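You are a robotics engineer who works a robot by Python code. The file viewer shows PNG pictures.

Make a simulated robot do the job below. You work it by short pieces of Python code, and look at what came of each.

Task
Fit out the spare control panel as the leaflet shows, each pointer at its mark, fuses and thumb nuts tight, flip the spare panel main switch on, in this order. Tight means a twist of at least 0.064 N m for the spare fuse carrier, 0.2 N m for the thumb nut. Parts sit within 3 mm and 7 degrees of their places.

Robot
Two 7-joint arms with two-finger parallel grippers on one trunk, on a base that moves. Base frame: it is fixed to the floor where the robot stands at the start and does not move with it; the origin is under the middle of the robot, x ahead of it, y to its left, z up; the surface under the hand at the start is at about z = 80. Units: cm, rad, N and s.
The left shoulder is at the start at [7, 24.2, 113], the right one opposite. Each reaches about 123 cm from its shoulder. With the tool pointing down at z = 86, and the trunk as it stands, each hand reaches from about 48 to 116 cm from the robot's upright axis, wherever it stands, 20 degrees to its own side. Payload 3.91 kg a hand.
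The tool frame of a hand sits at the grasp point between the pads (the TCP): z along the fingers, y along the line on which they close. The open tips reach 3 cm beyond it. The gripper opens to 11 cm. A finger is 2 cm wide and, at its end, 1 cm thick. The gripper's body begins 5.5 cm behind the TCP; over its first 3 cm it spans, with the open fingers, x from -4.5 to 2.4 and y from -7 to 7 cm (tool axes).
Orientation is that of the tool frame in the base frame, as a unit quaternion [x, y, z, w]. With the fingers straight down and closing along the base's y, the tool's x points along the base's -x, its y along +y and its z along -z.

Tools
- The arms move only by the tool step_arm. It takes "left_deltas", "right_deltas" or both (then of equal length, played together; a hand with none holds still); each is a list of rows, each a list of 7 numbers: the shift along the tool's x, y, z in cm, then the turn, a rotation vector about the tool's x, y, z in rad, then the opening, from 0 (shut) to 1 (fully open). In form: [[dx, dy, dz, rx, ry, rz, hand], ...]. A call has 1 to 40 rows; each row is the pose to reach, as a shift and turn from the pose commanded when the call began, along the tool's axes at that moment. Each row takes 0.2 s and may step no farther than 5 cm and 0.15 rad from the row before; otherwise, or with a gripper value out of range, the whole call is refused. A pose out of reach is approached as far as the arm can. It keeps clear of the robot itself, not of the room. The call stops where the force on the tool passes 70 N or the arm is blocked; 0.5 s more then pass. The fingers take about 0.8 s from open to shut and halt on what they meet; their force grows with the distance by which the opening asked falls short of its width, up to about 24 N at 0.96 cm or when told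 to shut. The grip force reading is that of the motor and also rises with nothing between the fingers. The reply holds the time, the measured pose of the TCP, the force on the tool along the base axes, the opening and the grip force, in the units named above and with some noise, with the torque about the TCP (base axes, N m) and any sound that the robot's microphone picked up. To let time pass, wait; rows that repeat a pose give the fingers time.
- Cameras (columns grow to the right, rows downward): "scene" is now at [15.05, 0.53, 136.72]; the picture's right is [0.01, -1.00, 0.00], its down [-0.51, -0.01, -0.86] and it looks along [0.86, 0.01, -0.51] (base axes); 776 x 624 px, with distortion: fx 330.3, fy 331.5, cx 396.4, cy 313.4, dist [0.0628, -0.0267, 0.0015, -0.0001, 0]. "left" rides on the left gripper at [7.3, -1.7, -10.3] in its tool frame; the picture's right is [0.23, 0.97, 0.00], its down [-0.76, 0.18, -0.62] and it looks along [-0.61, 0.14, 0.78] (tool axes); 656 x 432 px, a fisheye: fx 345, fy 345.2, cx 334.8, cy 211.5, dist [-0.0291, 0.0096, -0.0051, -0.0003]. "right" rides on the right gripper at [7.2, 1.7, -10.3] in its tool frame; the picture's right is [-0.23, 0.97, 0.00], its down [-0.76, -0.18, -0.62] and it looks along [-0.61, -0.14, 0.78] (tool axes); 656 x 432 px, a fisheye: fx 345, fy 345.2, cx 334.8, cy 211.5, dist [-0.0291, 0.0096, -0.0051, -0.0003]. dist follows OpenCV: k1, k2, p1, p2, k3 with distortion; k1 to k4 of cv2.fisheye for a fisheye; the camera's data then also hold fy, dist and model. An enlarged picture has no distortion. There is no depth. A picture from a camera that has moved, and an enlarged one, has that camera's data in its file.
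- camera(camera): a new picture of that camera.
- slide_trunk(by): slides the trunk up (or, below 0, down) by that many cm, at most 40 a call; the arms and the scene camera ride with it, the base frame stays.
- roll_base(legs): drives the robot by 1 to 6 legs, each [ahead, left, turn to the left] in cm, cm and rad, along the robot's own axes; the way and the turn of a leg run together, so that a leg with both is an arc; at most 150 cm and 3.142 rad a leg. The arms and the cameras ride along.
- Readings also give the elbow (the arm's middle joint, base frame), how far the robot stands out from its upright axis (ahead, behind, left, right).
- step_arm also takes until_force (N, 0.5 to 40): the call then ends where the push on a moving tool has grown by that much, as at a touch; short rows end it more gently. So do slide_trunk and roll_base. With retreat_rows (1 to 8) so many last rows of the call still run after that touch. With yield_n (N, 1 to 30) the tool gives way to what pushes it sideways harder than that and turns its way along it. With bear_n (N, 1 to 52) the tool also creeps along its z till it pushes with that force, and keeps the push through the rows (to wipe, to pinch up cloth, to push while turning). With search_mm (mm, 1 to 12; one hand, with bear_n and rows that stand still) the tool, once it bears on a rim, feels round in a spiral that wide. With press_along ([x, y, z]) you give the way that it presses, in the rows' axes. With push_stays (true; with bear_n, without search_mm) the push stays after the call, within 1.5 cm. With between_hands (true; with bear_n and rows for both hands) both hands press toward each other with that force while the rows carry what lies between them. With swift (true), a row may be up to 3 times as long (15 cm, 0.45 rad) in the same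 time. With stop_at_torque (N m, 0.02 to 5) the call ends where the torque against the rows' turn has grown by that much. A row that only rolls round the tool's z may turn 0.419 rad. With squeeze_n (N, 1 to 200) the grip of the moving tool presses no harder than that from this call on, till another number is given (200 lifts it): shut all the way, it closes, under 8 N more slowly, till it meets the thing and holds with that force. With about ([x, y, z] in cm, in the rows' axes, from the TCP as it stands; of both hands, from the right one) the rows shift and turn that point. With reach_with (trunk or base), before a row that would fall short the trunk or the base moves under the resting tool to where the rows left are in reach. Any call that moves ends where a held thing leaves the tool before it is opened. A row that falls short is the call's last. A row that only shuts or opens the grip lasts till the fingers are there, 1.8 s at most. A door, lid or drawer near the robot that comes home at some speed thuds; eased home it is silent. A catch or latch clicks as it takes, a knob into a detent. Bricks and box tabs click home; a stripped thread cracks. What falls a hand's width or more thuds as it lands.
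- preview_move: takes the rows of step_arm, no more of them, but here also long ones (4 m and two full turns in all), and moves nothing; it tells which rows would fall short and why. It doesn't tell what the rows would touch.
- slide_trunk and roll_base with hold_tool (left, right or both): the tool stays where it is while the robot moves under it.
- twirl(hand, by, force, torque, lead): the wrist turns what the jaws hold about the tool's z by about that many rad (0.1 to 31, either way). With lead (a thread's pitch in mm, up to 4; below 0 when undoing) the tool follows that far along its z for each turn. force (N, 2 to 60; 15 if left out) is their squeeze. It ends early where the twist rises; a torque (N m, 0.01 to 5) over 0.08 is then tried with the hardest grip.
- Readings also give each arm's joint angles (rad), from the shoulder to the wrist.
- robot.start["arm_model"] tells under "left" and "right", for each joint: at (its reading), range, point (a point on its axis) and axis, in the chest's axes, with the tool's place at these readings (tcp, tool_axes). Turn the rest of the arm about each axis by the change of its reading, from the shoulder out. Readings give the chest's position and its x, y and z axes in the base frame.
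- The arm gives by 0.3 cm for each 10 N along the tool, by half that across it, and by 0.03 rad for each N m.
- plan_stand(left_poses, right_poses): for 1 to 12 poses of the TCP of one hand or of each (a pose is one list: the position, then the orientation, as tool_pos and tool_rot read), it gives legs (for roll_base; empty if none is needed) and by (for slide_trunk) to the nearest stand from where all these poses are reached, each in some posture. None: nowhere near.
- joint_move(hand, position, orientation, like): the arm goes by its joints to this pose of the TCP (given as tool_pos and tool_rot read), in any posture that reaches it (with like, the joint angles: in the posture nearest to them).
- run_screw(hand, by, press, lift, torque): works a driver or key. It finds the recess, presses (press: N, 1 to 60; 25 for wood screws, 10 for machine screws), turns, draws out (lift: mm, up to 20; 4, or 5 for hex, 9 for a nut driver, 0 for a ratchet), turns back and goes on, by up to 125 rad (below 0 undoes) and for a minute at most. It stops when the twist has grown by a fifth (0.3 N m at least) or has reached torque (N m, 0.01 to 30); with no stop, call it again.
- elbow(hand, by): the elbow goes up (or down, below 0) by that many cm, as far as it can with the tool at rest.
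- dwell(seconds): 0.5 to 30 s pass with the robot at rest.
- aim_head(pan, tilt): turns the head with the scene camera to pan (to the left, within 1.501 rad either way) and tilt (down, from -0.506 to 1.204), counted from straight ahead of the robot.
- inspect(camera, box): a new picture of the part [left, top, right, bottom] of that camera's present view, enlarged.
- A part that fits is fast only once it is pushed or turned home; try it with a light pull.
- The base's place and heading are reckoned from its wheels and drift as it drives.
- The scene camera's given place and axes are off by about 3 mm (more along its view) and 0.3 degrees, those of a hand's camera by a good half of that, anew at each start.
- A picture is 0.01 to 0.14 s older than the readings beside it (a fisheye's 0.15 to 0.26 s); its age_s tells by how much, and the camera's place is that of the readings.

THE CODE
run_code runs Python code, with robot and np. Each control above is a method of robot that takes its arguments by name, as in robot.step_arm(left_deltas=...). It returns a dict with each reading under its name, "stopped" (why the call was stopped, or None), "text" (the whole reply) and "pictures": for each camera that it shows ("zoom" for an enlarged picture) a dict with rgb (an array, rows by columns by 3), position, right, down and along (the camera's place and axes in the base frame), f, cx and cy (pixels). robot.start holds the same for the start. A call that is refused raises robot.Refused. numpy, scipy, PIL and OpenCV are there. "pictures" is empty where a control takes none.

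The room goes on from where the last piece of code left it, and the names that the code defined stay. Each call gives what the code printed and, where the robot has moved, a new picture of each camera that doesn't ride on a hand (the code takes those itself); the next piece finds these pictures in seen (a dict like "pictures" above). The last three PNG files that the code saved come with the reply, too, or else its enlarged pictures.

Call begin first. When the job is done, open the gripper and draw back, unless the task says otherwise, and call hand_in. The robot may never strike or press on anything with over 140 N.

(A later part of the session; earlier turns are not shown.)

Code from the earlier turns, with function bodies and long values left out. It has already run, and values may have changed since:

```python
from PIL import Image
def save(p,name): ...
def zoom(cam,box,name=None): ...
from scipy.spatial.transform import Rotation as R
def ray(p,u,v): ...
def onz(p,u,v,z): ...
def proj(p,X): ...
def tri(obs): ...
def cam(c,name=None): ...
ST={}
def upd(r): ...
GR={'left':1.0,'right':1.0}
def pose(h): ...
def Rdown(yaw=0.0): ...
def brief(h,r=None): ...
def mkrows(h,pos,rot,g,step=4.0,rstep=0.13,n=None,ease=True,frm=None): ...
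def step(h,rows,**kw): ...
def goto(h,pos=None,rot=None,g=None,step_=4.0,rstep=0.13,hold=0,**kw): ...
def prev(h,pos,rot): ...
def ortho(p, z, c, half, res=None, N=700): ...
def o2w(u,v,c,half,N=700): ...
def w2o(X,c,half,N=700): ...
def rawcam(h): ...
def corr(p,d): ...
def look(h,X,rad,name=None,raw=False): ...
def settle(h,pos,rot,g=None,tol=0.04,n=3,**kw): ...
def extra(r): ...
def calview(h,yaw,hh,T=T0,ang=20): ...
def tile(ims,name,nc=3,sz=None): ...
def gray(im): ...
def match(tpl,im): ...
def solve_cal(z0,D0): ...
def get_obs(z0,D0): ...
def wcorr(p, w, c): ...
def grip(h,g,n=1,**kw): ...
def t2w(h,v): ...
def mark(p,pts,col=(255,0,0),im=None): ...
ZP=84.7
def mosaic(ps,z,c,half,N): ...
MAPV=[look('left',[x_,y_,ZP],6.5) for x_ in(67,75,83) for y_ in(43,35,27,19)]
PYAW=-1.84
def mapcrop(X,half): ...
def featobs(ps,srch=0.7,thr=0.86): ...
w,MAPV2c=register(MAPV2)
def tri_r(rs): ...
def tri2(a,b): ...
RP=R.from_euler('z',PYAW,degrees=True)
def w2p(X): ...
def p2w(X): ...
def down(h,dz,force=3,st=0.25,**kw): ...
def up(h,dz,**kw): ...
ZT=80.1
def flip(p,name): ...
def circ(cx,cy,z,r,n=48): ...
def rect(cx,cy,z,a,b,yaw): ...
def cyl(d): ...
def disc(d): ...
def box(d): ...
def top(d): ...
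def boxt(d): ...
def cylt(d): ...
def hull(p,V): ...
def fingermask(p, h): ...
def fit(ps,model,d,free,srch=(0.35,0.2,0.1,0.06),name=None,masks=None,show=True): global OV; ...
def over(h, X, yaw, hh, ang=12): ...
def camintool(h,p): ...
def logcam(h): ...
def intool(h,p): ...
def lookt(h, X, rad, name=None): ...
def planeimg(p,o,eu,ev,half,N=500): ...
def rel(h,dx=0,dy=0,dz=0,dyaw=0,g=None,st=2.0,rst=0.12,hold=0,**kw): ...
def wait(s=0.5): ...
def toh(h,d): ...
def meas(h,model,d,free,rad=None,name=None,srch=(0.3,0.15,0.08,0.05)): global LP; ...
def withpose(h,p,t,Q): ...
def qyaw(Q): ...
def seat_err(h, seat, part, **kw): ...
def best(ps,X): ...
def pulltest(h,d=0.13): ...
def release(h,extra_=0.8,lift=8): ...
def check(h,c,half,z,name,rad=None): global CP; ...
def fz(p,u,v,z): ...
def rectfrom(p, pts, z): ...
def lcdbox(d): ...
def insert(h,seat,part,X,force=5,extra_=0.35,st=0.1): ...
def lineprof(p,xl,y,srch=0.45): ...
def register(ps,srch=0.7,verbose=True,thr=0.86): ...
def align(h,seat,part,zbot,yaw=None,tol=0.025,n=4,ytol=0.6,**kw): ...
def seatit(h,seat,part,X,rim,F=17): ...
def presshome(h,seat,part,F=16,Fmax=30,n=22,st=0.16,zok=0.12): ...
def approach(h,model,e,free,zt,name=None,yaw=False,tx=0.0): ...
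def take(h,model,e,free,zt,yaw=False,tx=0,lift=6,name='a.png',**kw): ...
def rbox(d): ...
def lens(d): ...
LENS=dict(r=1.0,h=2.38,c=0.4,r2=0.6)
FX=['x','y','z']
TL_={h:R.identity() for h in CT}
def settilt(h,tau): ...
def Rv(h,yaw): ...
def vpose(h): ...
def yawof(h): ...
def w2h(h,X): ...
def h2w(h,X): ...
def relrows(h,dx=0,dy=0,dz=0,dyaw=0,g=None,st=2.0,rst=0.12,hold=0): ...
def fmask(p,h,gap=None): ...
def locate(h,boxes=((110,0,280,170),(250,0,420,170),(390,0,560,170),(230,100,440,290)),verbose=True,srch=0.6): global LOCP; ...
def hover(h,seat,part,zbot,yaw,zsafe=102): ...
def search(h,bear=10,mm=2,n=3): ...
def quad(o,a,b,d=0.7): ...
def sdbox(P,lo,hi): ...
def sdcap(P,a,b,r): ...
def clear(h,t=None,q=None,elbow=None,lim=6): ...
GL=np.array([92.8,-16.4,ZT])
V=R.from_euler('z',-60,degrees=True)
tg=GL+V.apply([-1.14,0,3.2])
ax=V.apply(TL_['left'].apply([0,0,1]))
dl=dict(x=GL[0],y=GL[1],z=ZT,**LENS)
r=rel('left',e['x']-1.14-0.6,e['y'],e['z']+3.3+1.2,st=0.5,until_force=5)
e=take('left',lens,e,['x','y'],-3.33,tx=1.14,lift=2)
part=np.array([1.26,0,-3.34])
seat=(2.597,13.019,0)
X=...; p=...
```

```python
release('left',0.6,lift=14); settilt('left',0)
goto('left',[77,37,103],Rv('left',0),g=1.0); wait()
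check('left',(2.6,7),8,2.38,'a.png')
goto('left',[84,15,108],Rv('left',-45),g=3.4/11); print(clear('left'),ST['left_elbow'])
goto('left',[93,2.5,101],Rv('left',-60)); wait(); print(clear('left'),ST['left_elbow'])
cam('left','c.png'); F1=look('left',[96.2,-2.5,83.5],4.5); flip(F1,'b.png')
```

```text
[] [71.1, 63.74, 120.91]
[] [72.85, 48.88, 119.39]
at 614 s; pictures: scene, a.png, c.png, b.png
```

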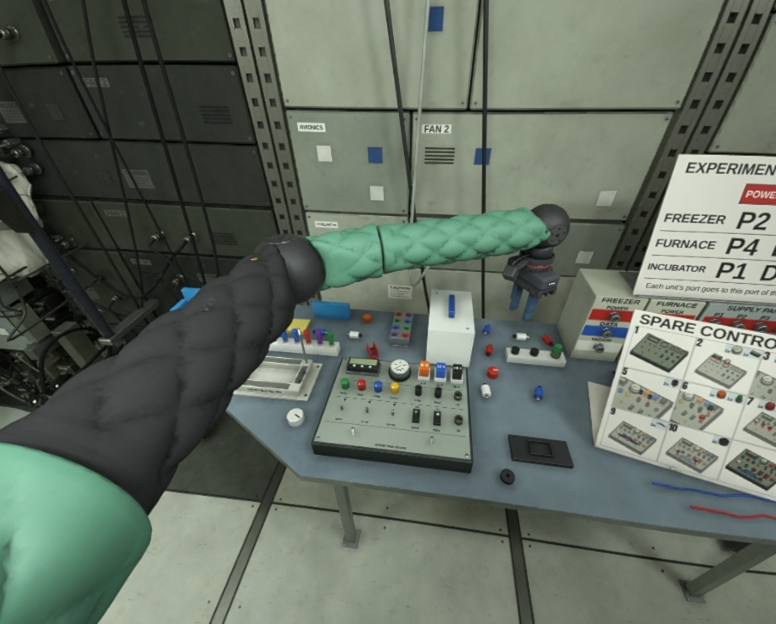

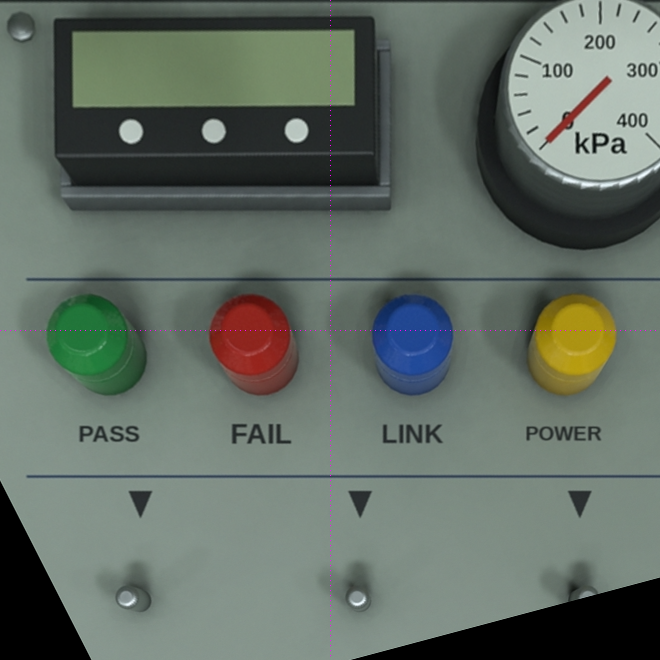

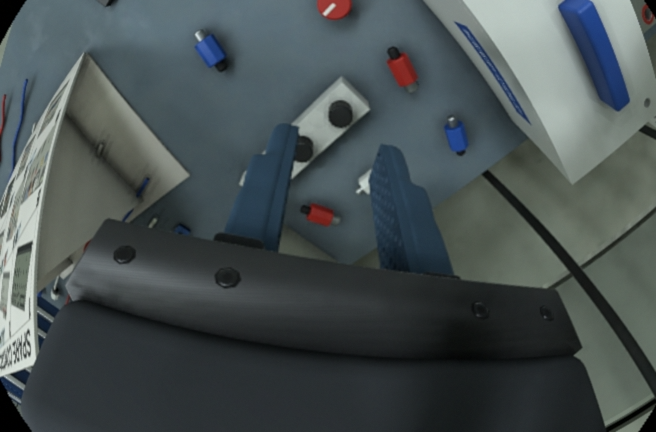

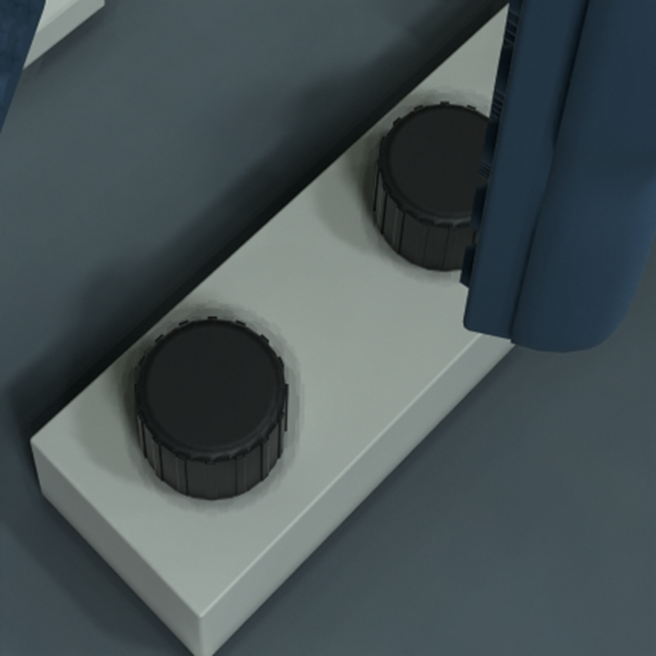

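```python
c=fz(F1,212,386,83.9); print(c)
df=fit(F1,cyl,dict(x=c[0],y=c[1],z=82.5,r=1.0,h=1.4),['x','y','r','h'],srch=(0.25,0.1,0.05))
goto('left',[df['x'],df['y'],95],Rv('left',-60)); goto('left',[df['x'],df['y'],88.5],Rv('left',-60),until_force=8); wait(); brief('left'); print(clear('left'),ST['left_elbow'])
t,Q=vpose('left'); F2=withpose('left',lookt('left',w2h('left',[df['x'],df['y'],83]),2.6),t,Q); flip(F2,'b.png')
df2=fit([F1,F2],cyl,df,['x','y','z','r','h'],srch=(0.3,0.15,0.08,0.05),name='a.png')
for z in(82.2,82.4,82.6): fit(F1,cyl,dict(df2,z=z),['x','y','r','h'],srch=(0.2,0.1,0.05));fit(F2,cyl,dict(df2,z=z),['x','y','r','h'],srch=(0.2,0.1,0.05))
# rack corner height from its vertical edge
b0=fz(F1,42,497,ZT); o,dv=ray(F1,655-31,655-440); k=((b0-o)[:2]@dv[:2])/(dv[:2]@dv[:2]); print(b0,o+k*dv)
```

```text
[96.433 -0.411 83.9  ]
fit {'x': 96.423, 'y': -0.382, 'z': 82.5, 'r': 1.072, 'h': 1.306} n 119 med 0.006 inl 0.89
left pos [96.51 -0.44 88.61] yaw -60.3 zax [ 0.006 -0.001 -1.   ] F [-1.1 -0.3 -0.4] T [-0.02 -0.01  0.  ] gap 3.41 gf 0.0 stop None
[(5.0, 'coldbox', 'cam'), (5.4, 'coldbox', 'body')] [71.57, 43.73, 113.12]
fit {'x': 96.599, 'y': -0.561, 'z': 81.753, 'r': 1.086, 'h': 1.491} n 239 med 0.012 inl 0.87
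fit {'x': 96.51, 'y': -0.466, 'z': 82.2, 'r': 1.084, 'h': 1.325} n 120 med 0.006 inl 0.87
fit {'x': 96.476, 'y': -0.413, 'z': 82.2, 'r': 1.073, 'h': 1.488} n 119 med 0.011 inl 0.93
fit {'x': 96.447, 'y': -0.402, 'z': 82.4, 'r': 1.068, 'h': 1.932} n 117 med 0.009 inl 0.88
fit {'x': 96.485, 'y': -0.412, 'z': 82.4, 'r': 1.068, 'h': 1.506} n 109 med 0.016 inl 0.76
fit {'x': 96.391, 'y': -0.35, 'z': 82.6, 'r': 1.063, 'h': 1.921} n 119 med 0.010 inl 0.89
fit {'x': 96.67, 'y': -0.635, 'z': 82.6, 'r': 1.136, 'h': 0.691} n 107 med 0.015 inl 0.82
[98.252  1.568 80.1  ] [98.239  1.547 82.387]
at 619 s; pictures: scene, b.png, a.png
```

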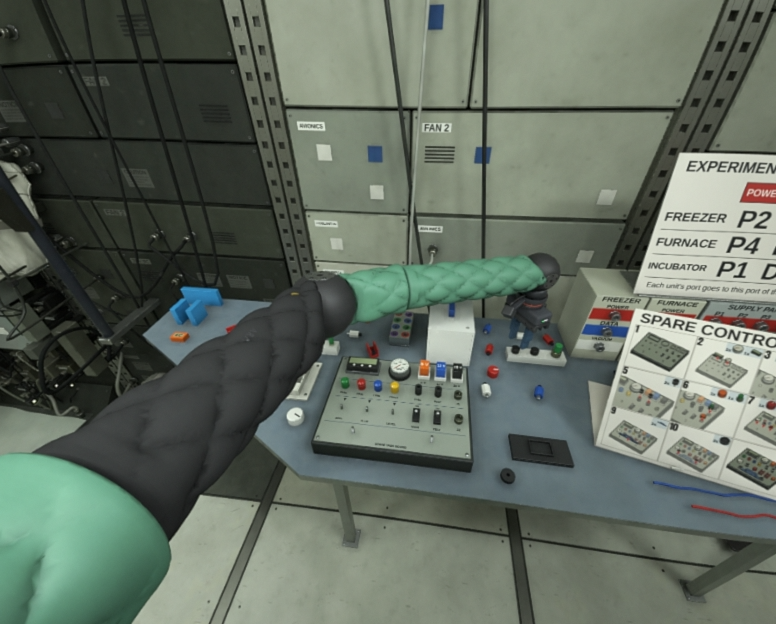

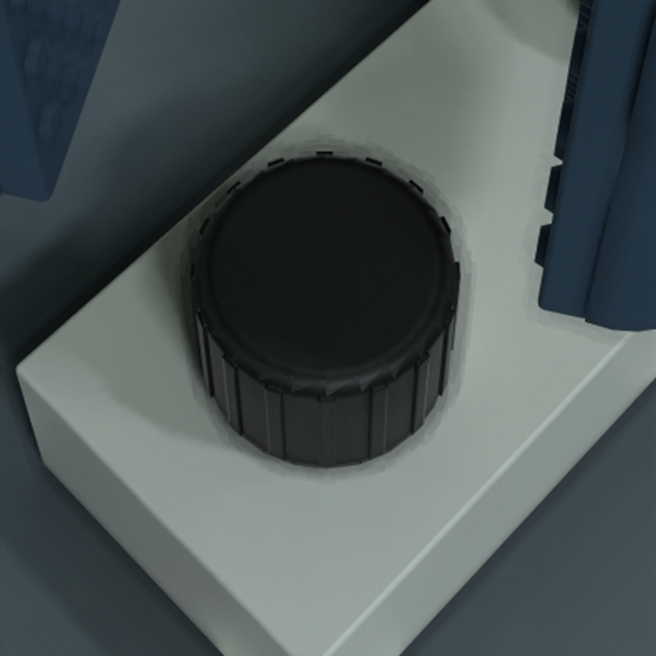

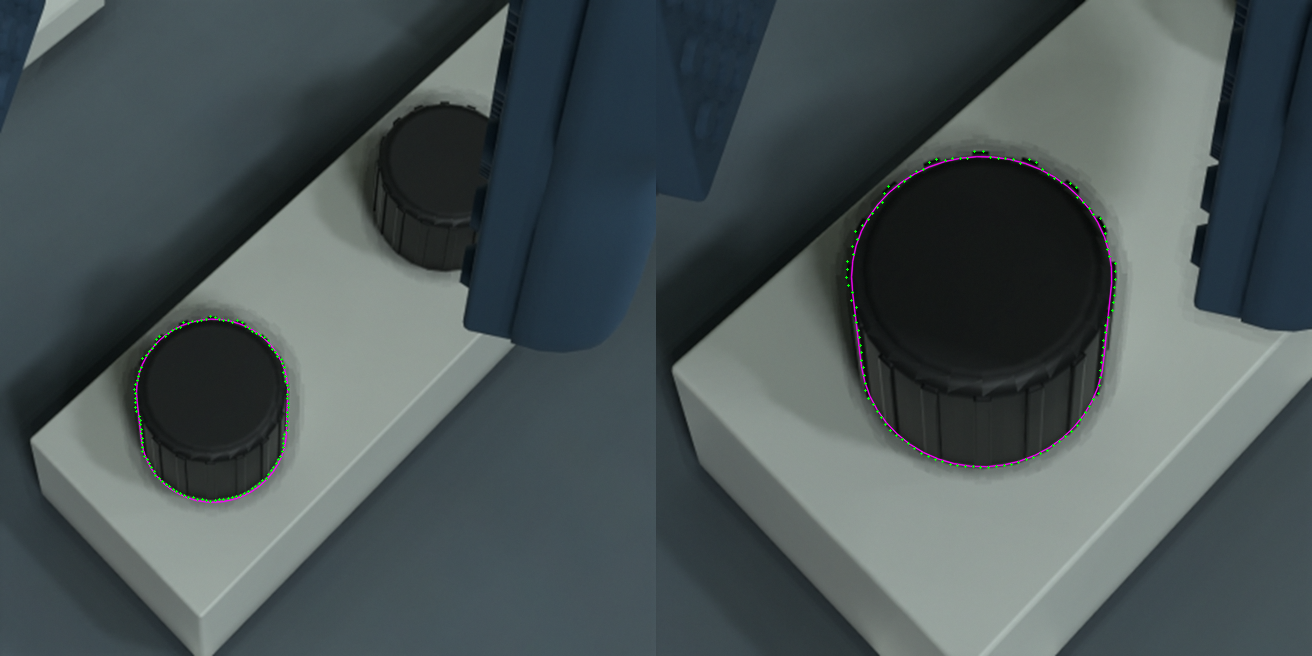

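```python
b0=fz(F2,45,465,ZT); o,dv=ray(F2,655-16,655-369); k=((b0-o)[:2]@dv[:2])/(dv[:2]@dv[:2]); print(b0,o+k*dv)
def rcyl(d):
    c=d.get('c',0.1); return [np.vstack([circ(d['x'],d['y'],d['z'],d['r']-c),circ(d['x'],d['y'],d['z']+c,d['r']),circ(d['x'],d['y'],d['z']+d['h']-c,d['r']),circ(d['x'],d['y'],d['z']+d['h'],d['r']-c)])]
df=dict(x=96.45,y=-0.42,z=82.33,r=1.06,h=1.6)
e=meas('left',rcyl,toh('left',df),['x','y','h','r'],rad=2.4,srch=(0.2,0.1,0.05))
e=approach('left',rcyl,e,['x','y'],-3.1); brief('left')
e3=meas('left',rcyl,e,['x','y','h','r'],rad=2.4,srch=(0.1,0.05),name='a.png')
```

```text
[98.239  1.566 80.1  ] [98.241  1.57  82.31 ]
fit {'x': -0.151, 'y': -0.069, 'z': np.float64(-6.279), 'r': 1.067, 'h': 1.58} n 119 med 0.009 inl 0.87
fit {'x': 0.051, 'y': 0.044, 'z': np.float64(-3.05), 'r': 1.067, 'h': 1.58} n 116 med 0.009 inl 0.92
fit {'x': 0.0, 'y': -0.029, 'z': np.float64(-3.05), 'r': 1.067, 'h': 1.58} n 116 med 0.010 inl 0.97
left pos [96.45 -0.23 85.26] yaw -60.3 zax [ 0.006 -0.001 -1.   ] F [-0.2 -0.4 -0.1] T [-0.02  0.01 -0.01] gap 3.41 gf 0.0 stop None
fit {'x': -0.018, 'y': -0.032, 'z': np.float64(-3.05), 'r': 1.056, 'h': 1.636} n 120 med 0.008 inl 0.88
at 623 s; pictures: scene, a.png
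```

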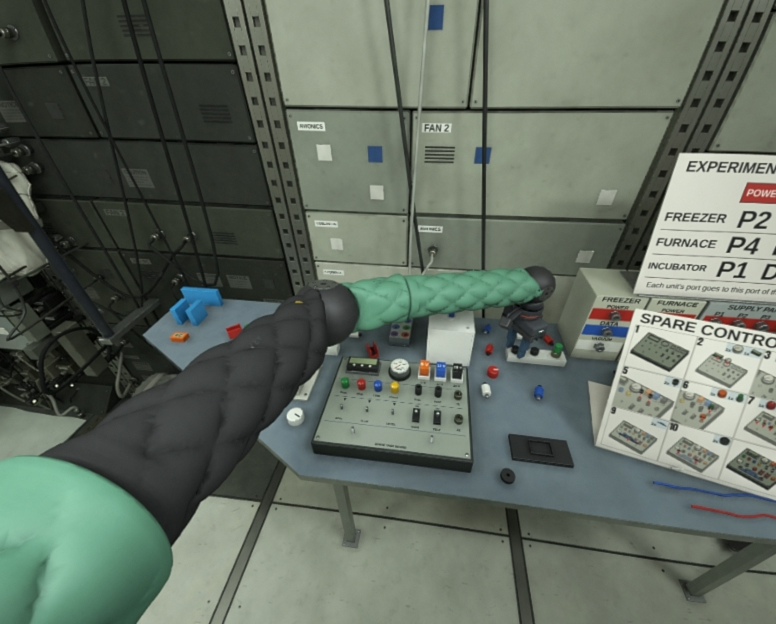

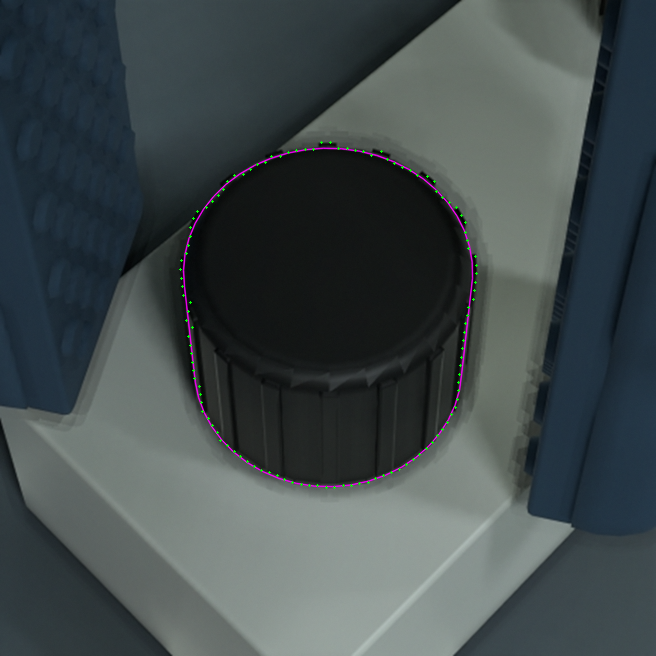

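```python
grip('left',0.0); wait(); brief('left')
r=rel('left',dz=3,st=0.25,until_force=10); brief('left')
if not r['stopped']: rel('left',dz=5); wait()
e=meas('left',rcyl,dict(e,r=1.06,h=1.6,y=0),['x','y'],rad=2.4,srch=(0.12,0.06),name='a.png')
p=lookt('left',[0,0,-3.5],2.6); Image.fromarray(np.clip(p['rgb'][::-1,::-1]*1.6,0,255).astype(np.uint8)).save('b.png')
s=robot.camera(camera='scene')['pictures']['scene']; uv=proj(s,h2w('left',[0,0,-3])); zoom('scene',[uv[0]-30,uv[1]-24,uv[0]+30,uv[1]+24],'c.png')
```

```text
left pos [96.46 -0.23 85.23] yaw -60.1 zax [ 0.003  0.001 -1.   ] F [-0.8 -0.3 -0.2] T [-0.02 -0.01 -0.04] gap 1.98 gf 23.7 stop None
left pos [96.43 -0.3  88.37] yaw -60.1 zax [ 0.003  0.001 -1.   ] F [-0.7 -0.3 -0.1] T [-0.03  0.02 -0.01] gap 1.98 gf 24.1 stop None
fit {'x': 0.028, 'y': 0.02, 'z': np.float64(-3.05), 'r': 1.06, 'h': 1.6} n 58 med 0.009 inl 0.86
at 629 s; pictures: scene, a.png, b.png, c.png
```

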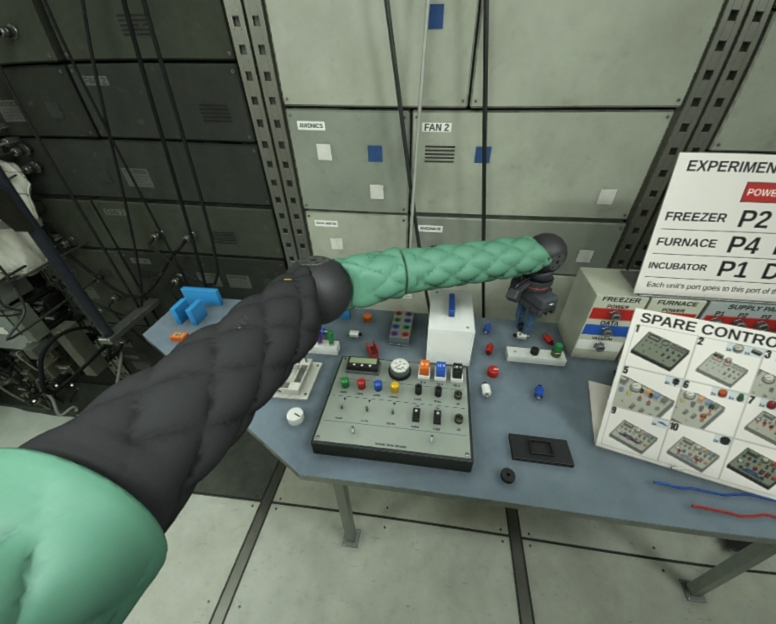

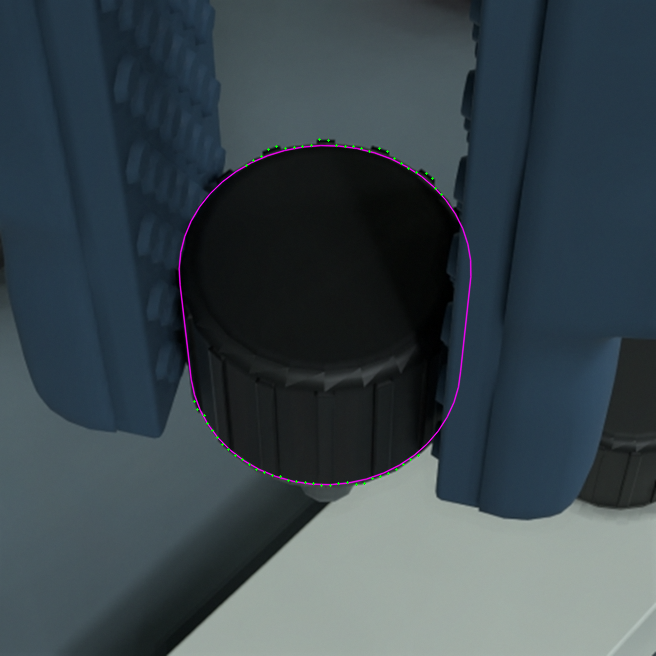

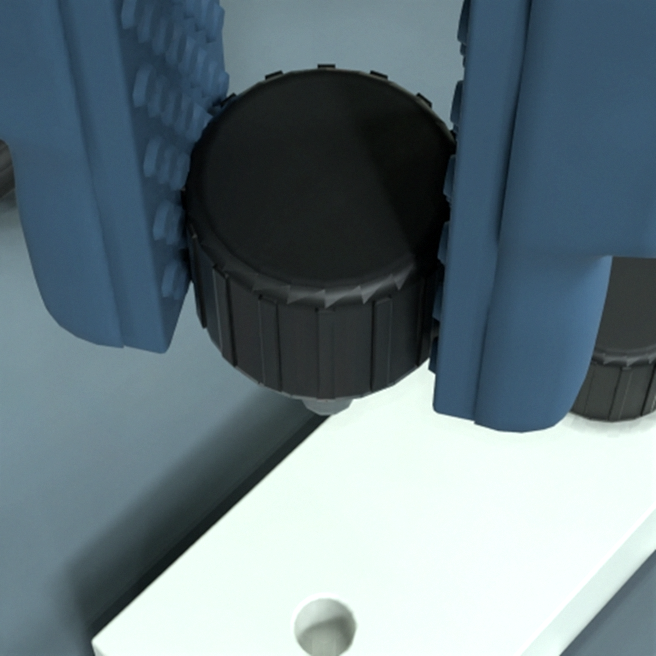

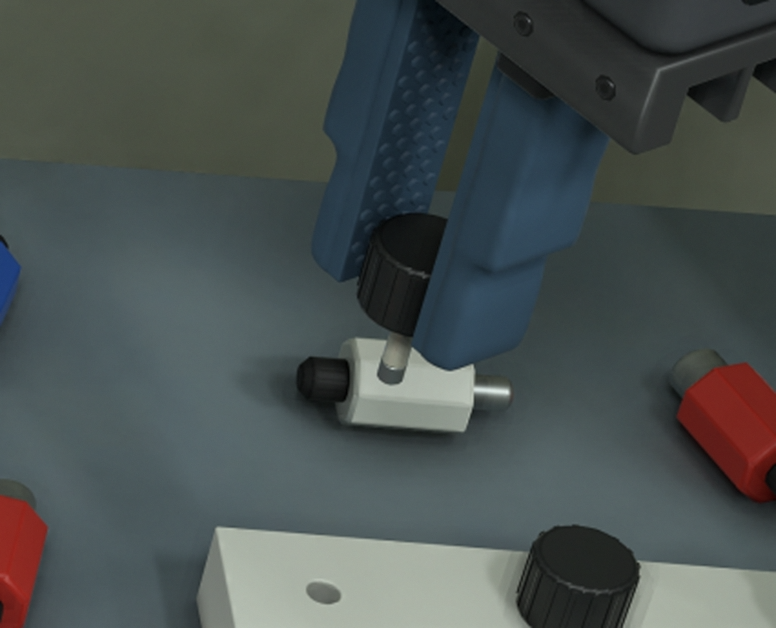

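```python
o,dv=ray(p,655-326,655-415); 
for k in np.arange(16,18.1,0.25):
    X=o+k*dv; print(np.round(X,2),round(np.hypot(X[0]-0.01,X[1]),2),end='; ')
print()
for y_ in(-4.61,-9.21):
    X0_=p2w([2.6,y_,2.2]); d=fit([best(MAPV2c,X0_),best(MAPV,X0_)],cyl,dict(x=X0_[0],y=X0_[1],z=ZP,h=2.2,r=0.84),['x','y','r','h'],srch=(0.12,0.06)); print(w2p([d['x'],d['y'],ZP]))
part=np.array([0.01,0,-3.05]); seat=(2.602,-4.612,2.2)
goto('left',[95,0,104],Rv('left',-60)); goto('left',[80,20,105],Rv('left',-20))
hover('left',seat,part,6.2,0,zsafe=102); print(ST['left_elbow'],clear('left'))
X=align('left',seat,part,4.7,tol=0.035)
p=lookt('left',[0,0,-5],3); flip(p,'b.png'); cam('left','c.png')
```

```text
[-0.59 -0.13 -4.15] 0.62; [-0.49 -0.1  -4.37] 0.51; [-0.39 -0.08 -4.6 ] 0.41; [-0.29 -0.05 -4.83] 0.3; [-0.18 -0.03 -5.05] 0.2; [-0.08 -0.   -5.28] 0.09; [ 0.02  0.02 -5.51] 0.02; [ 0.13  0.04 -5.73] 0.12; [ 0.23  0.07 -5.96] 0.23; 
fit {'x': 77.912, 'y': 25.646, 'z': 84.7, 'h': 2.212, 'r': 0.842} n 240 med 0.000 inl 0.99
[ 2.612 -4.61   0.   ]
fit {'x': 77.765, 'y': 21.047, 'z': 84.7, 'h': 2.204, 'r': 0.843} n 237 med 0.001 inl 0.95
[ 2.612 -9.212  0.   ]
left pos [77.91 25.7  93.75] yaw -1.5 zax [ 0.002  0.002 -1.   ] F [ 0.   0.  -0.8] T [ 0.02  0.01 -0.01] gap 1.98 gf 24.2 stop None
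[65.11, 74.38, 113.06] []
reg ['12V', '28V', 'FAIL', 'FLOW', 'FUSE1', 'FUSE2', 'J1', 'LEVEL', 'LINK', 'ON1', 'ON2', 'PASS', 'POWER', 't1', 't2', 't3'] 0 lamps 44 line pts; w [-0.138  0.013 -0.033] [0.0003, 0.0017, 0.0005] med res 0.21
part at [ 2.584 -4.581  6.105] hand yaw on panel 0.38 tilt [-0.    -0.002] map-reading [-0.036 -0.03   0.105]
part at [ 2.678 -4.652  4.687] hand yaw on panel 0.39 tilt [ 0.    -0.003] map-reading [0.048 0.044 0.067]
part at [ 2.564 -4.561  4.727] hand yaw on panel 0.40 tilt [ 0.    -0.003] map-reading [ 0.097 -0.001  0.037]
part at [ 2.566 -4.562  4.728] hand yaw on panel 0.39 tilt [ 0.    -0.003] map-reading [ 0.098 -0.002  0.038]
part at [ 2.661 -4.657  4.698] hand yaw on panel 0.39 tilt [ 0.    -0.002] map-reading [ 0.05  -0.08   0.128]
at 640 s; pictures: scene, b.png, c.png
```

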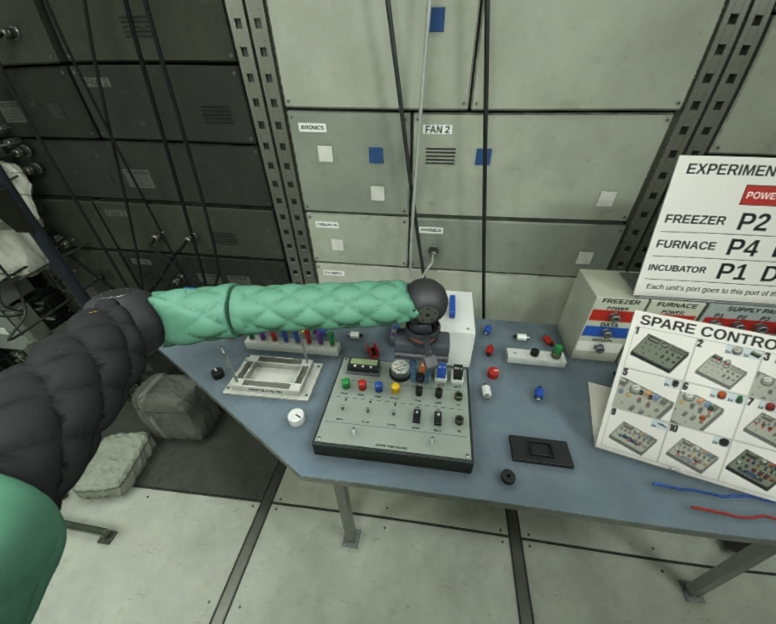

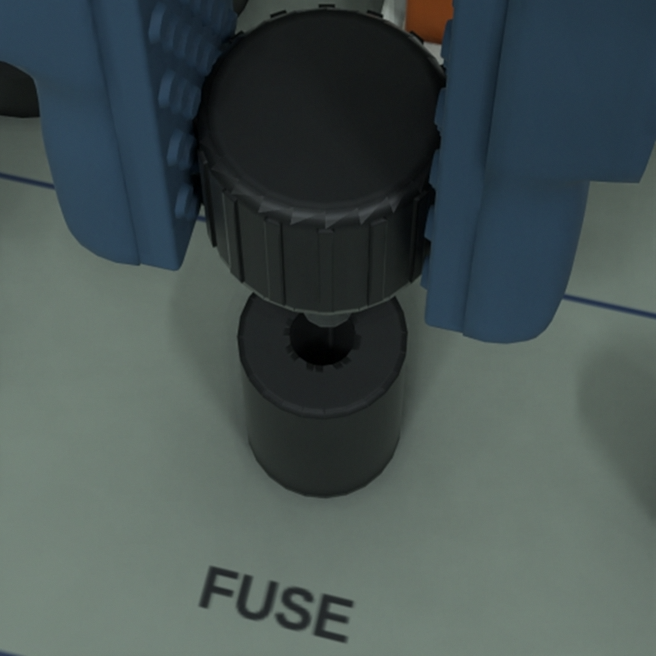

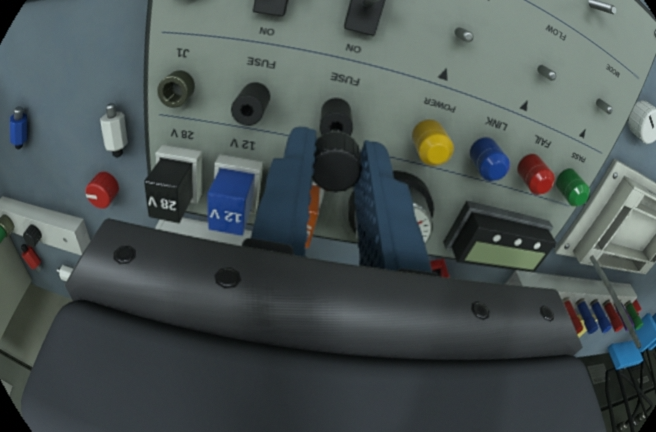

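```python
def align(h,seat,part,zbot,yaw=None,tol=0.03,n=5,ytol=0.5,**kw):
    for i in range(n+1):
        X,Q,t=seat_err(h,seat,part,verbose=(i==0),**kw)
        d=RP.apply([seat[0]-X[0],seat[1]-X[1],zbot-X[2]]); dyaw=0 if yaw is None else (yaw+PYAW-qyaw(Q)+180)%360-180
        if i==n or (np.hypot(d[0],d[1])<tol and abs(d[2])<0.25 and abs(dyaw)<ytol): break
        if np.hypot(d[0],d[1])>0.8: print('too far'); return None
        if abs(dyaw)<ytol: dyaw=0
        d=Q.inv().apply(d)
        if abs(d[2])<0.3:
            a=relrows(h,d[0],d[1],d[2]+0.4,dyaw,st=1.0); b=relrows(h,*d,dyaw,st=5)[-1]
            step(h,a+[a[-1],b,b])
        else: rel(h,*d,dyaw,st=1.0,hold=1)
        wait()
    return X
seat=(2.61,-4.61,2.2)
X=align('left',seat,part,4.55,tol=0.035)
r=rel('left',dz=-(X[2]-2.2+0.2),st=0.1,until_force=4); brief('left')
X,Q,t=seat_err('left',seat,part)
p=lookt('left',[0,0,-3.5],3); flip(p,'b.png')
```

```text
reg ['12V', '28V', 'FAIL', 'FLOW', 'FUSE1', 'FUSE2', 'J1', 'LEVEL', 'LINK', 'ON1', 'ON2', 'PASS', 'POWER', 't2', 't3'] 0 lamps 38 line pts; w [-0.047 -0.039 -0.008] [0.0004, 0.0021, 0.0007] med res 0.20
part at [ 2.661 -4.657  4.698] hand yaw on panel 0.39 tilt [ 0.    -0.002] map-reading [ 0.05  -0.08   0.128]
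part at [ 2.616 -4.555  4.588] hand yaw on panel 0.39 tilt [-0.    -0.002] map-reading [-0.012 -0.096  0.068]
part at [ 2.588 -4.655  4.585] hand yaw on panel 0.39 tilt [ 0.    -0.002] map-reading [ 0.138 -0.104  0.135]
part at [ 2.539 -4.551  4.577] hand yaw on panel 0.39 tilt [ 0.    -0.002] map-reading [ 0.081 -0.029  0.077]
part at [ 2.684 -4.683  4.512] hand yaw on panel 0.39 tilt [ 0.    -0.002] map-reading [ 0.022 -0.086  0.042]
part at [ 2.578 -4.572  4.466] hand yaw on panel 0.39 tilt [ 0.    -0.002] map-reading [ 0.05  -0.062  0.046]
  >> ["stopped in row 22 (left hand): the force on the tool changed by as much as was asked; the commanded pose now lies on the row's line, as far along as the tool got"]
left pos [77.89 25.71 90.14] yaw -1.5 zax [ 0.002  0.002 -1.   ] F [ 1.3  0.  -0.7] T [ 0.03 -0.05  0.03] gap 1.98 gf 23.6 stop stopped in row 22 (left hand): the force on the tool changed by as much as was asked; the commanded pose now lies on the row's line, as far along as the tool got
reg ['12V', '28V', 'FAIL', 'FUSE1', 'FUSE2', 'J1', 'LEVEL', 'LINK', 'ON1', 'ON2', 'POWER', 't2', 't3'] 0 lamps 29 line pts; w [-0.088 -0.035 -0.085] [0.0008, 0.001, 0.0009] med res 0.19
part at [ 2.624 -4.608  2.45 ] hand yaw on panel 0.40 tilt [-0.001 -0.003] map-reading [ 0.021 -0.071  0.06 ]
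at 653 s; pictures: scene, b.png
```

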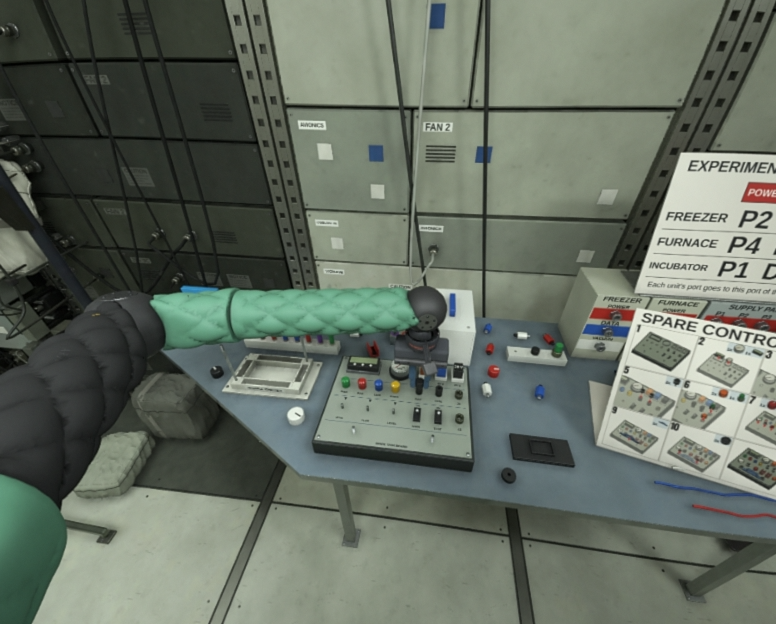

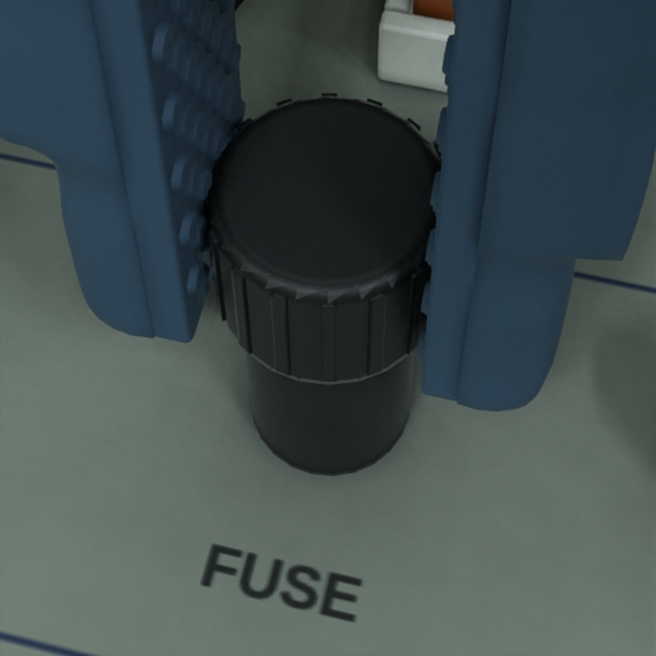

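```python
def torq(h,n=8):
    T=[];F=[]
    for i in range(n):
        r=wait(); T.append(ST[h+'_wrist_torque']); F.append(ST[h+'_mean force'])
        if extra(r): print('  >>',extra(r))
    return np.mean(T,0),np.mean(F,0)
def turnrows(h,ang,st=0.05,dz=0): 
    n=int(np.ceil(abs(ang)/st-1e-9)); return [[0,0,float(dz*(i+1)/n),0,0,float(ang*(i+1)/n),GR[h]] for i in range(n)]
grip('left',0.0,n=3,squeeze_n=7); brief('left'); print(torq('left'))
r=step('left',turnrows('left',1.0),bear_n=3,stop_at_torque=0.08); brief('left'); print(torq('left'))
X,Q,t=seat_err('left',seat,part)
p=lookt('left',[0,0,-3.5],3); flip(p,'b.png')
```

```text
left pos [77.89 25.71 90.14] yaw -1.4 zax [ 0.002 -0.    -1.   ] F [ 1.  -0.6 -1. ] T [-0.05 -0.02  0.01] gap 2.0 gf 8.4 stop None
(array([-0.024, -0.028,  0.018]), array([ 0.439,  0.051, -1.213]))
left pos [77.89 25.71 90.1 ] yaw -59.1 zax [ 0.002  0.003 -1.   ] F [1.2 0.3 1.9] T [ 0.01 -0.03  0.  ] gap 2.0 gf 8.6 stop None
(array([-0.021, -0.025, -0.005]), array([0.636, 0.121, 2.054]))
reg ['FUSE1', 'FUSE2', 'J2', 'MAIN', 'ON1', 'ON2', 'POWER', 'TEST'] 0 lamps 30 line pts; w [-0.104 -0.035 -0.08 ] [0.0006, -0.0001, -0.0002] med res 0.24
part at [ 2.617 -4.622  2.417] hand yaw on panel -57.25 tilt [-0.002 -0.004] map-reading [ 0.016 -0.08   0.067]
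at 666 s; pictures: scene, b.png
```

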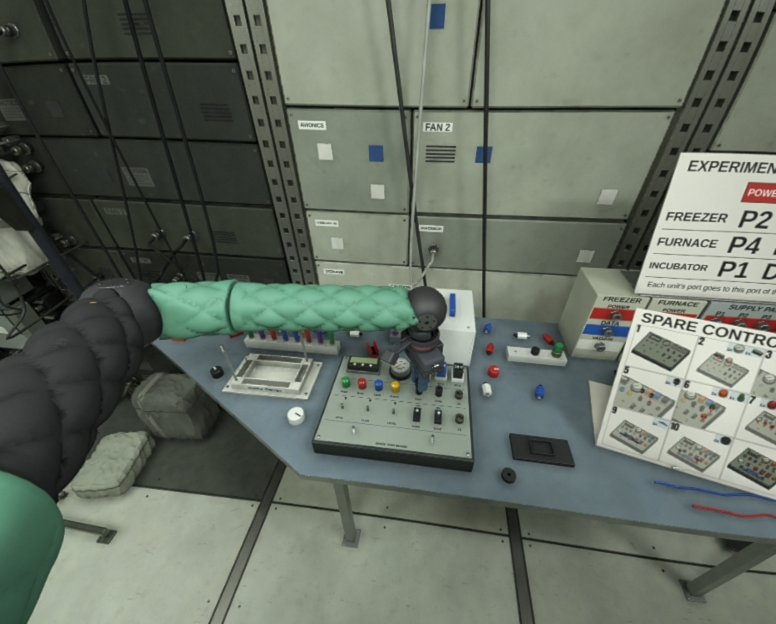

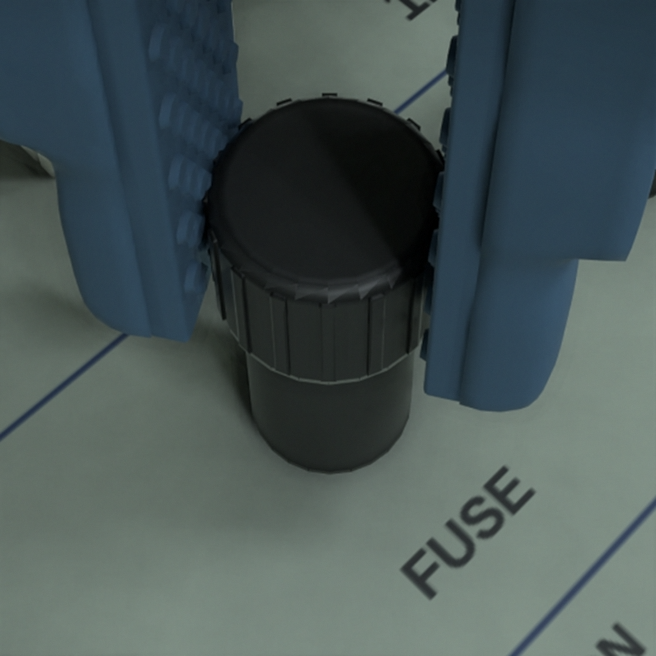

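```python
for i in range(3):
    r=step('left',turnrows('left',1.0),bear_n=3,stop_at_torque=0.08); brief('left'); print(torq('left',6), ST['left_joint angles'][6])
    X,Q,t=seat_err('left',seat,part,verbose=False)
    if r['stopped']: break
p=lookt('left',[0,0,-3.5],3); flip(p,'b.png')
```

```text
left pos [77.83 25.71 90.18] yaw -116.1 zax [ 0.  0. -1.] F [1.8 0.  3.2] T [-0.05 -0.03  0.01] gap 2.0 gf 8.6 stop None
(array([-0.02 , -0.042,  0.017]), array([1.73 , 0.54 , 3.097])) -0.607
part at [ 2.601 -4.624  2.376] hand yaw on panel -114.27 tilt [-0.003 -0.   ] map-reading [ 0.066 -0.068 -0.054]
left pos [77.84 25.71 90.15] yaw -173.6 zax [-0.002 -0.    -1.   ] F [-0.1  0.9  2.8] T [ 0.   -0.05 -0.02] gap 2.0 gf 8.4 stop None
(array([-0.013, -0.028, -0.012]), array([0.637, 0.403, 1.97 ])) -1.604
part at [ 2.596 -4.613  2.349] hand yaw on panel -171.70 tilt [0.002 0.001] map-reading [ 0.071 -0.063 -0.051]
left pos [77.76 25.67 89.88] yaw 129.2 zax [-0.003  0.004 -1.   ] F [0.9 0.1 4.5] T [-0.04 -0.06  0.03] gap 2.0 gf 7.9 stop None
(array([ 0.003, -0.022,  0.003]), array([0.043, 0.31 , 4.338])) -2.594
part at [ 2.608 -4.595  2.321] hand yaw on panel 131.03 tilt [ 0.001 -0.003] map-reading [ 0.157 -0.025  0.191]
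at 689 s; pictures: scene, b.png
```

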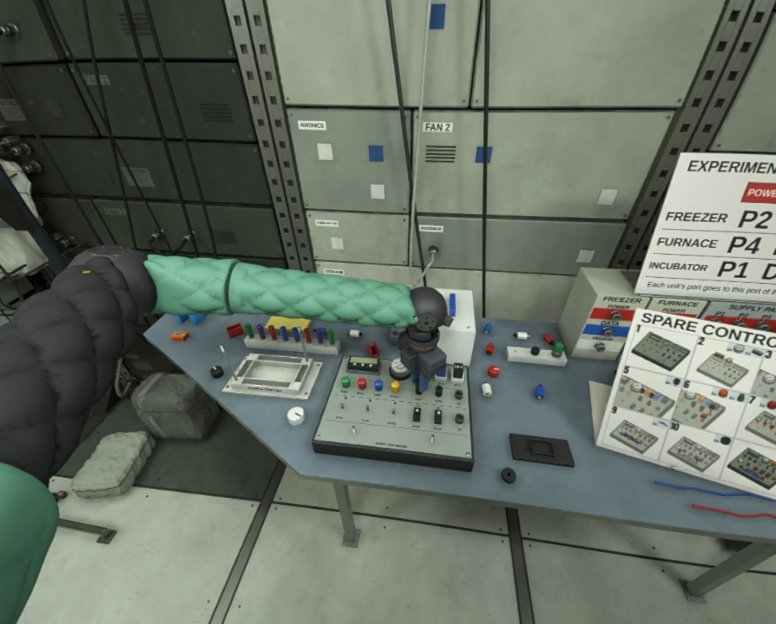

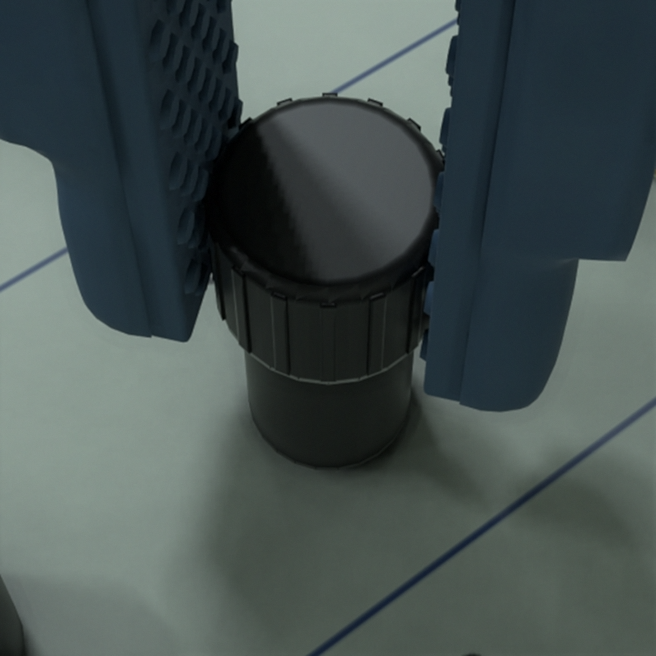

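```python
def regrip(h,back,w,sq):
    f=ST.get(h+'_mean force',[0,0,0])[2]
    if f>1.5: rel(h,dz=f*0.032)
    grip(h,(w+0.8)/11); wait()
    step(h,turnrows(h,-back,0.3)); wait()
    return
regrip('left',4.0,2.1,7)
X,Q,t=seat_err('left',seat,part,verbose=False)
grip('left',0.0,n=8,squeeze_n=7); wait(); brief('left'); T0_=torq('left',6); print(T0_)
for a in (1.0,1.0,0.7,0.5,0.4,0.4):
    r=step('left',turnrows('left',a,0.04),bear_n=3,stop_at_torque=0.08); brief('left'); T_=torq('left',6); print(T_, ST['left_joint angles'][6])
    X,Q,t=seat_err('left',seat,part,verbose=False)
    if r['stopped'] or T_[0][2]>0.05: break
p=lookt('left',[0,0,-3.5],3); flip(p,'b.png')
```

```text
part at [ 2.596 -4.657  2.334] hand yaw on panel 0.28 tilt [ 0.003 -0.004] map-reading [ 0.124 -0.171  0.094]
left pos [77.74 25.77 89.96] yaw -1.6 zax [ 0.002  0.006 -1.   ] F [ 0.4 -0.2  0.3] T [-0.06  0.03  0.  ] gap 2.01 gf 5.8 stop None
(array([-0.02 , -0.018,  0.002]), array([ 0.772,  0.068, -0.008]))
left pos [77.62 25.64 90.  ] yaw -59.1 zax [ 0.     0.004 -1.   ] F [1.2 3.  2.9] T [ 0.08 -0.02  0.01] gap 2.01 gf 6.1 stop None
(array([ 0.087, -0.027,  0.01 ]), array([0.812, 4.082, 2.57 ])) 0.361
part at [ 2.585 -4.581  2.269] hand yaw on panel -57.16 tilt [ 0.001 -0.008] map-reading [0.263 0.019 0.018]
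left pos [77.64 25.62 89.95] yaw -116.1 zax [ 0.002  0.004 -1.   ] F [ 0.  -0.1  1.8] T [-0.02 -0.03  0.01] gap 2.01 gf 5.8 stop None
(array([-0.02 , -0.027,  0.013]), array([0.702, 0.355, 1.9  ])) -0.62
part at [ 2.609 -4.601  2.213] hand yaw on panel -114.20 tilt [-0.004 -0.005] map-reading [0.262 0.028 0.013]
left pos [77.73 25.69 89.89] yaw -156.1 zax [ 0.002  0.002 -1.   ] F [ 1.7 -0.7  2.4] T [0.01 0.   0.  ] gap 2.01 gf 6.5 stop None
(array([-0.003, -0.022,  0.007]), array([1.075, 0.17 , 3.04 ])) -1.311
part at [ 2.607 -4.602  2.189] hand yaw on panel -154.28 tilt [-0.003 -0.004] map-reading [ 0.178 -0.045  0.049]
left pos [77.72 25.68 89.87] yaw 175.3 zax [ 0.004  0.004 -1.   ] F [ 1.2 -0.2  5.2] T [ 0.    0.01 -0.01] gap 2.01 gf 5.8 stop None
(array([-0.003, -0.012,  0.013]), array([0.81 , 0.637, 5.05 ])) -1.805
part at [ 2.612 -4.605  2.169] hand yaw on panel 177.05 tilt [-0.004 -0.004] map-reading [ 0.19  -0.044  0.049]
left pos [77.73 25.68 89.85] yaw 151.9 zax [-0.001  0.002 -1.   ] F [1.4 0.9 2.2] T [-0.02  0.02 -0.01] gap 2.01 gf 6.2 stop None
(array([-0.002,  0.   , -0.008]), array([0.947, 0.118, 1.883])) -2.21
part at [ 2.608 -4.601  2.152] hand yaw on panel 153.75 tilt [-0.001 -0.003] map-reading [ 0.186 -0.039  0.052]
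left pos [77.72 25.68 89.84] yaw 129.2 zax [ 0.002  0.004 -1.   ] F [ 0.1 -0.6  3.3] T [-0.01  0.01  0.  ] gap 2.01 gf 6.3 stop None
(array([-0.028, -0.027,  0.012]), array([0.847, 0.173, 3.222])) -2.602
part at [ 2.614 -4.599  2.143] hand yaw on panel 130.92 tilt [-0.001 -0.003] map-reading [ 0.197 -0.04   0.053]
at 741 s; pictures: scene, b.png
```

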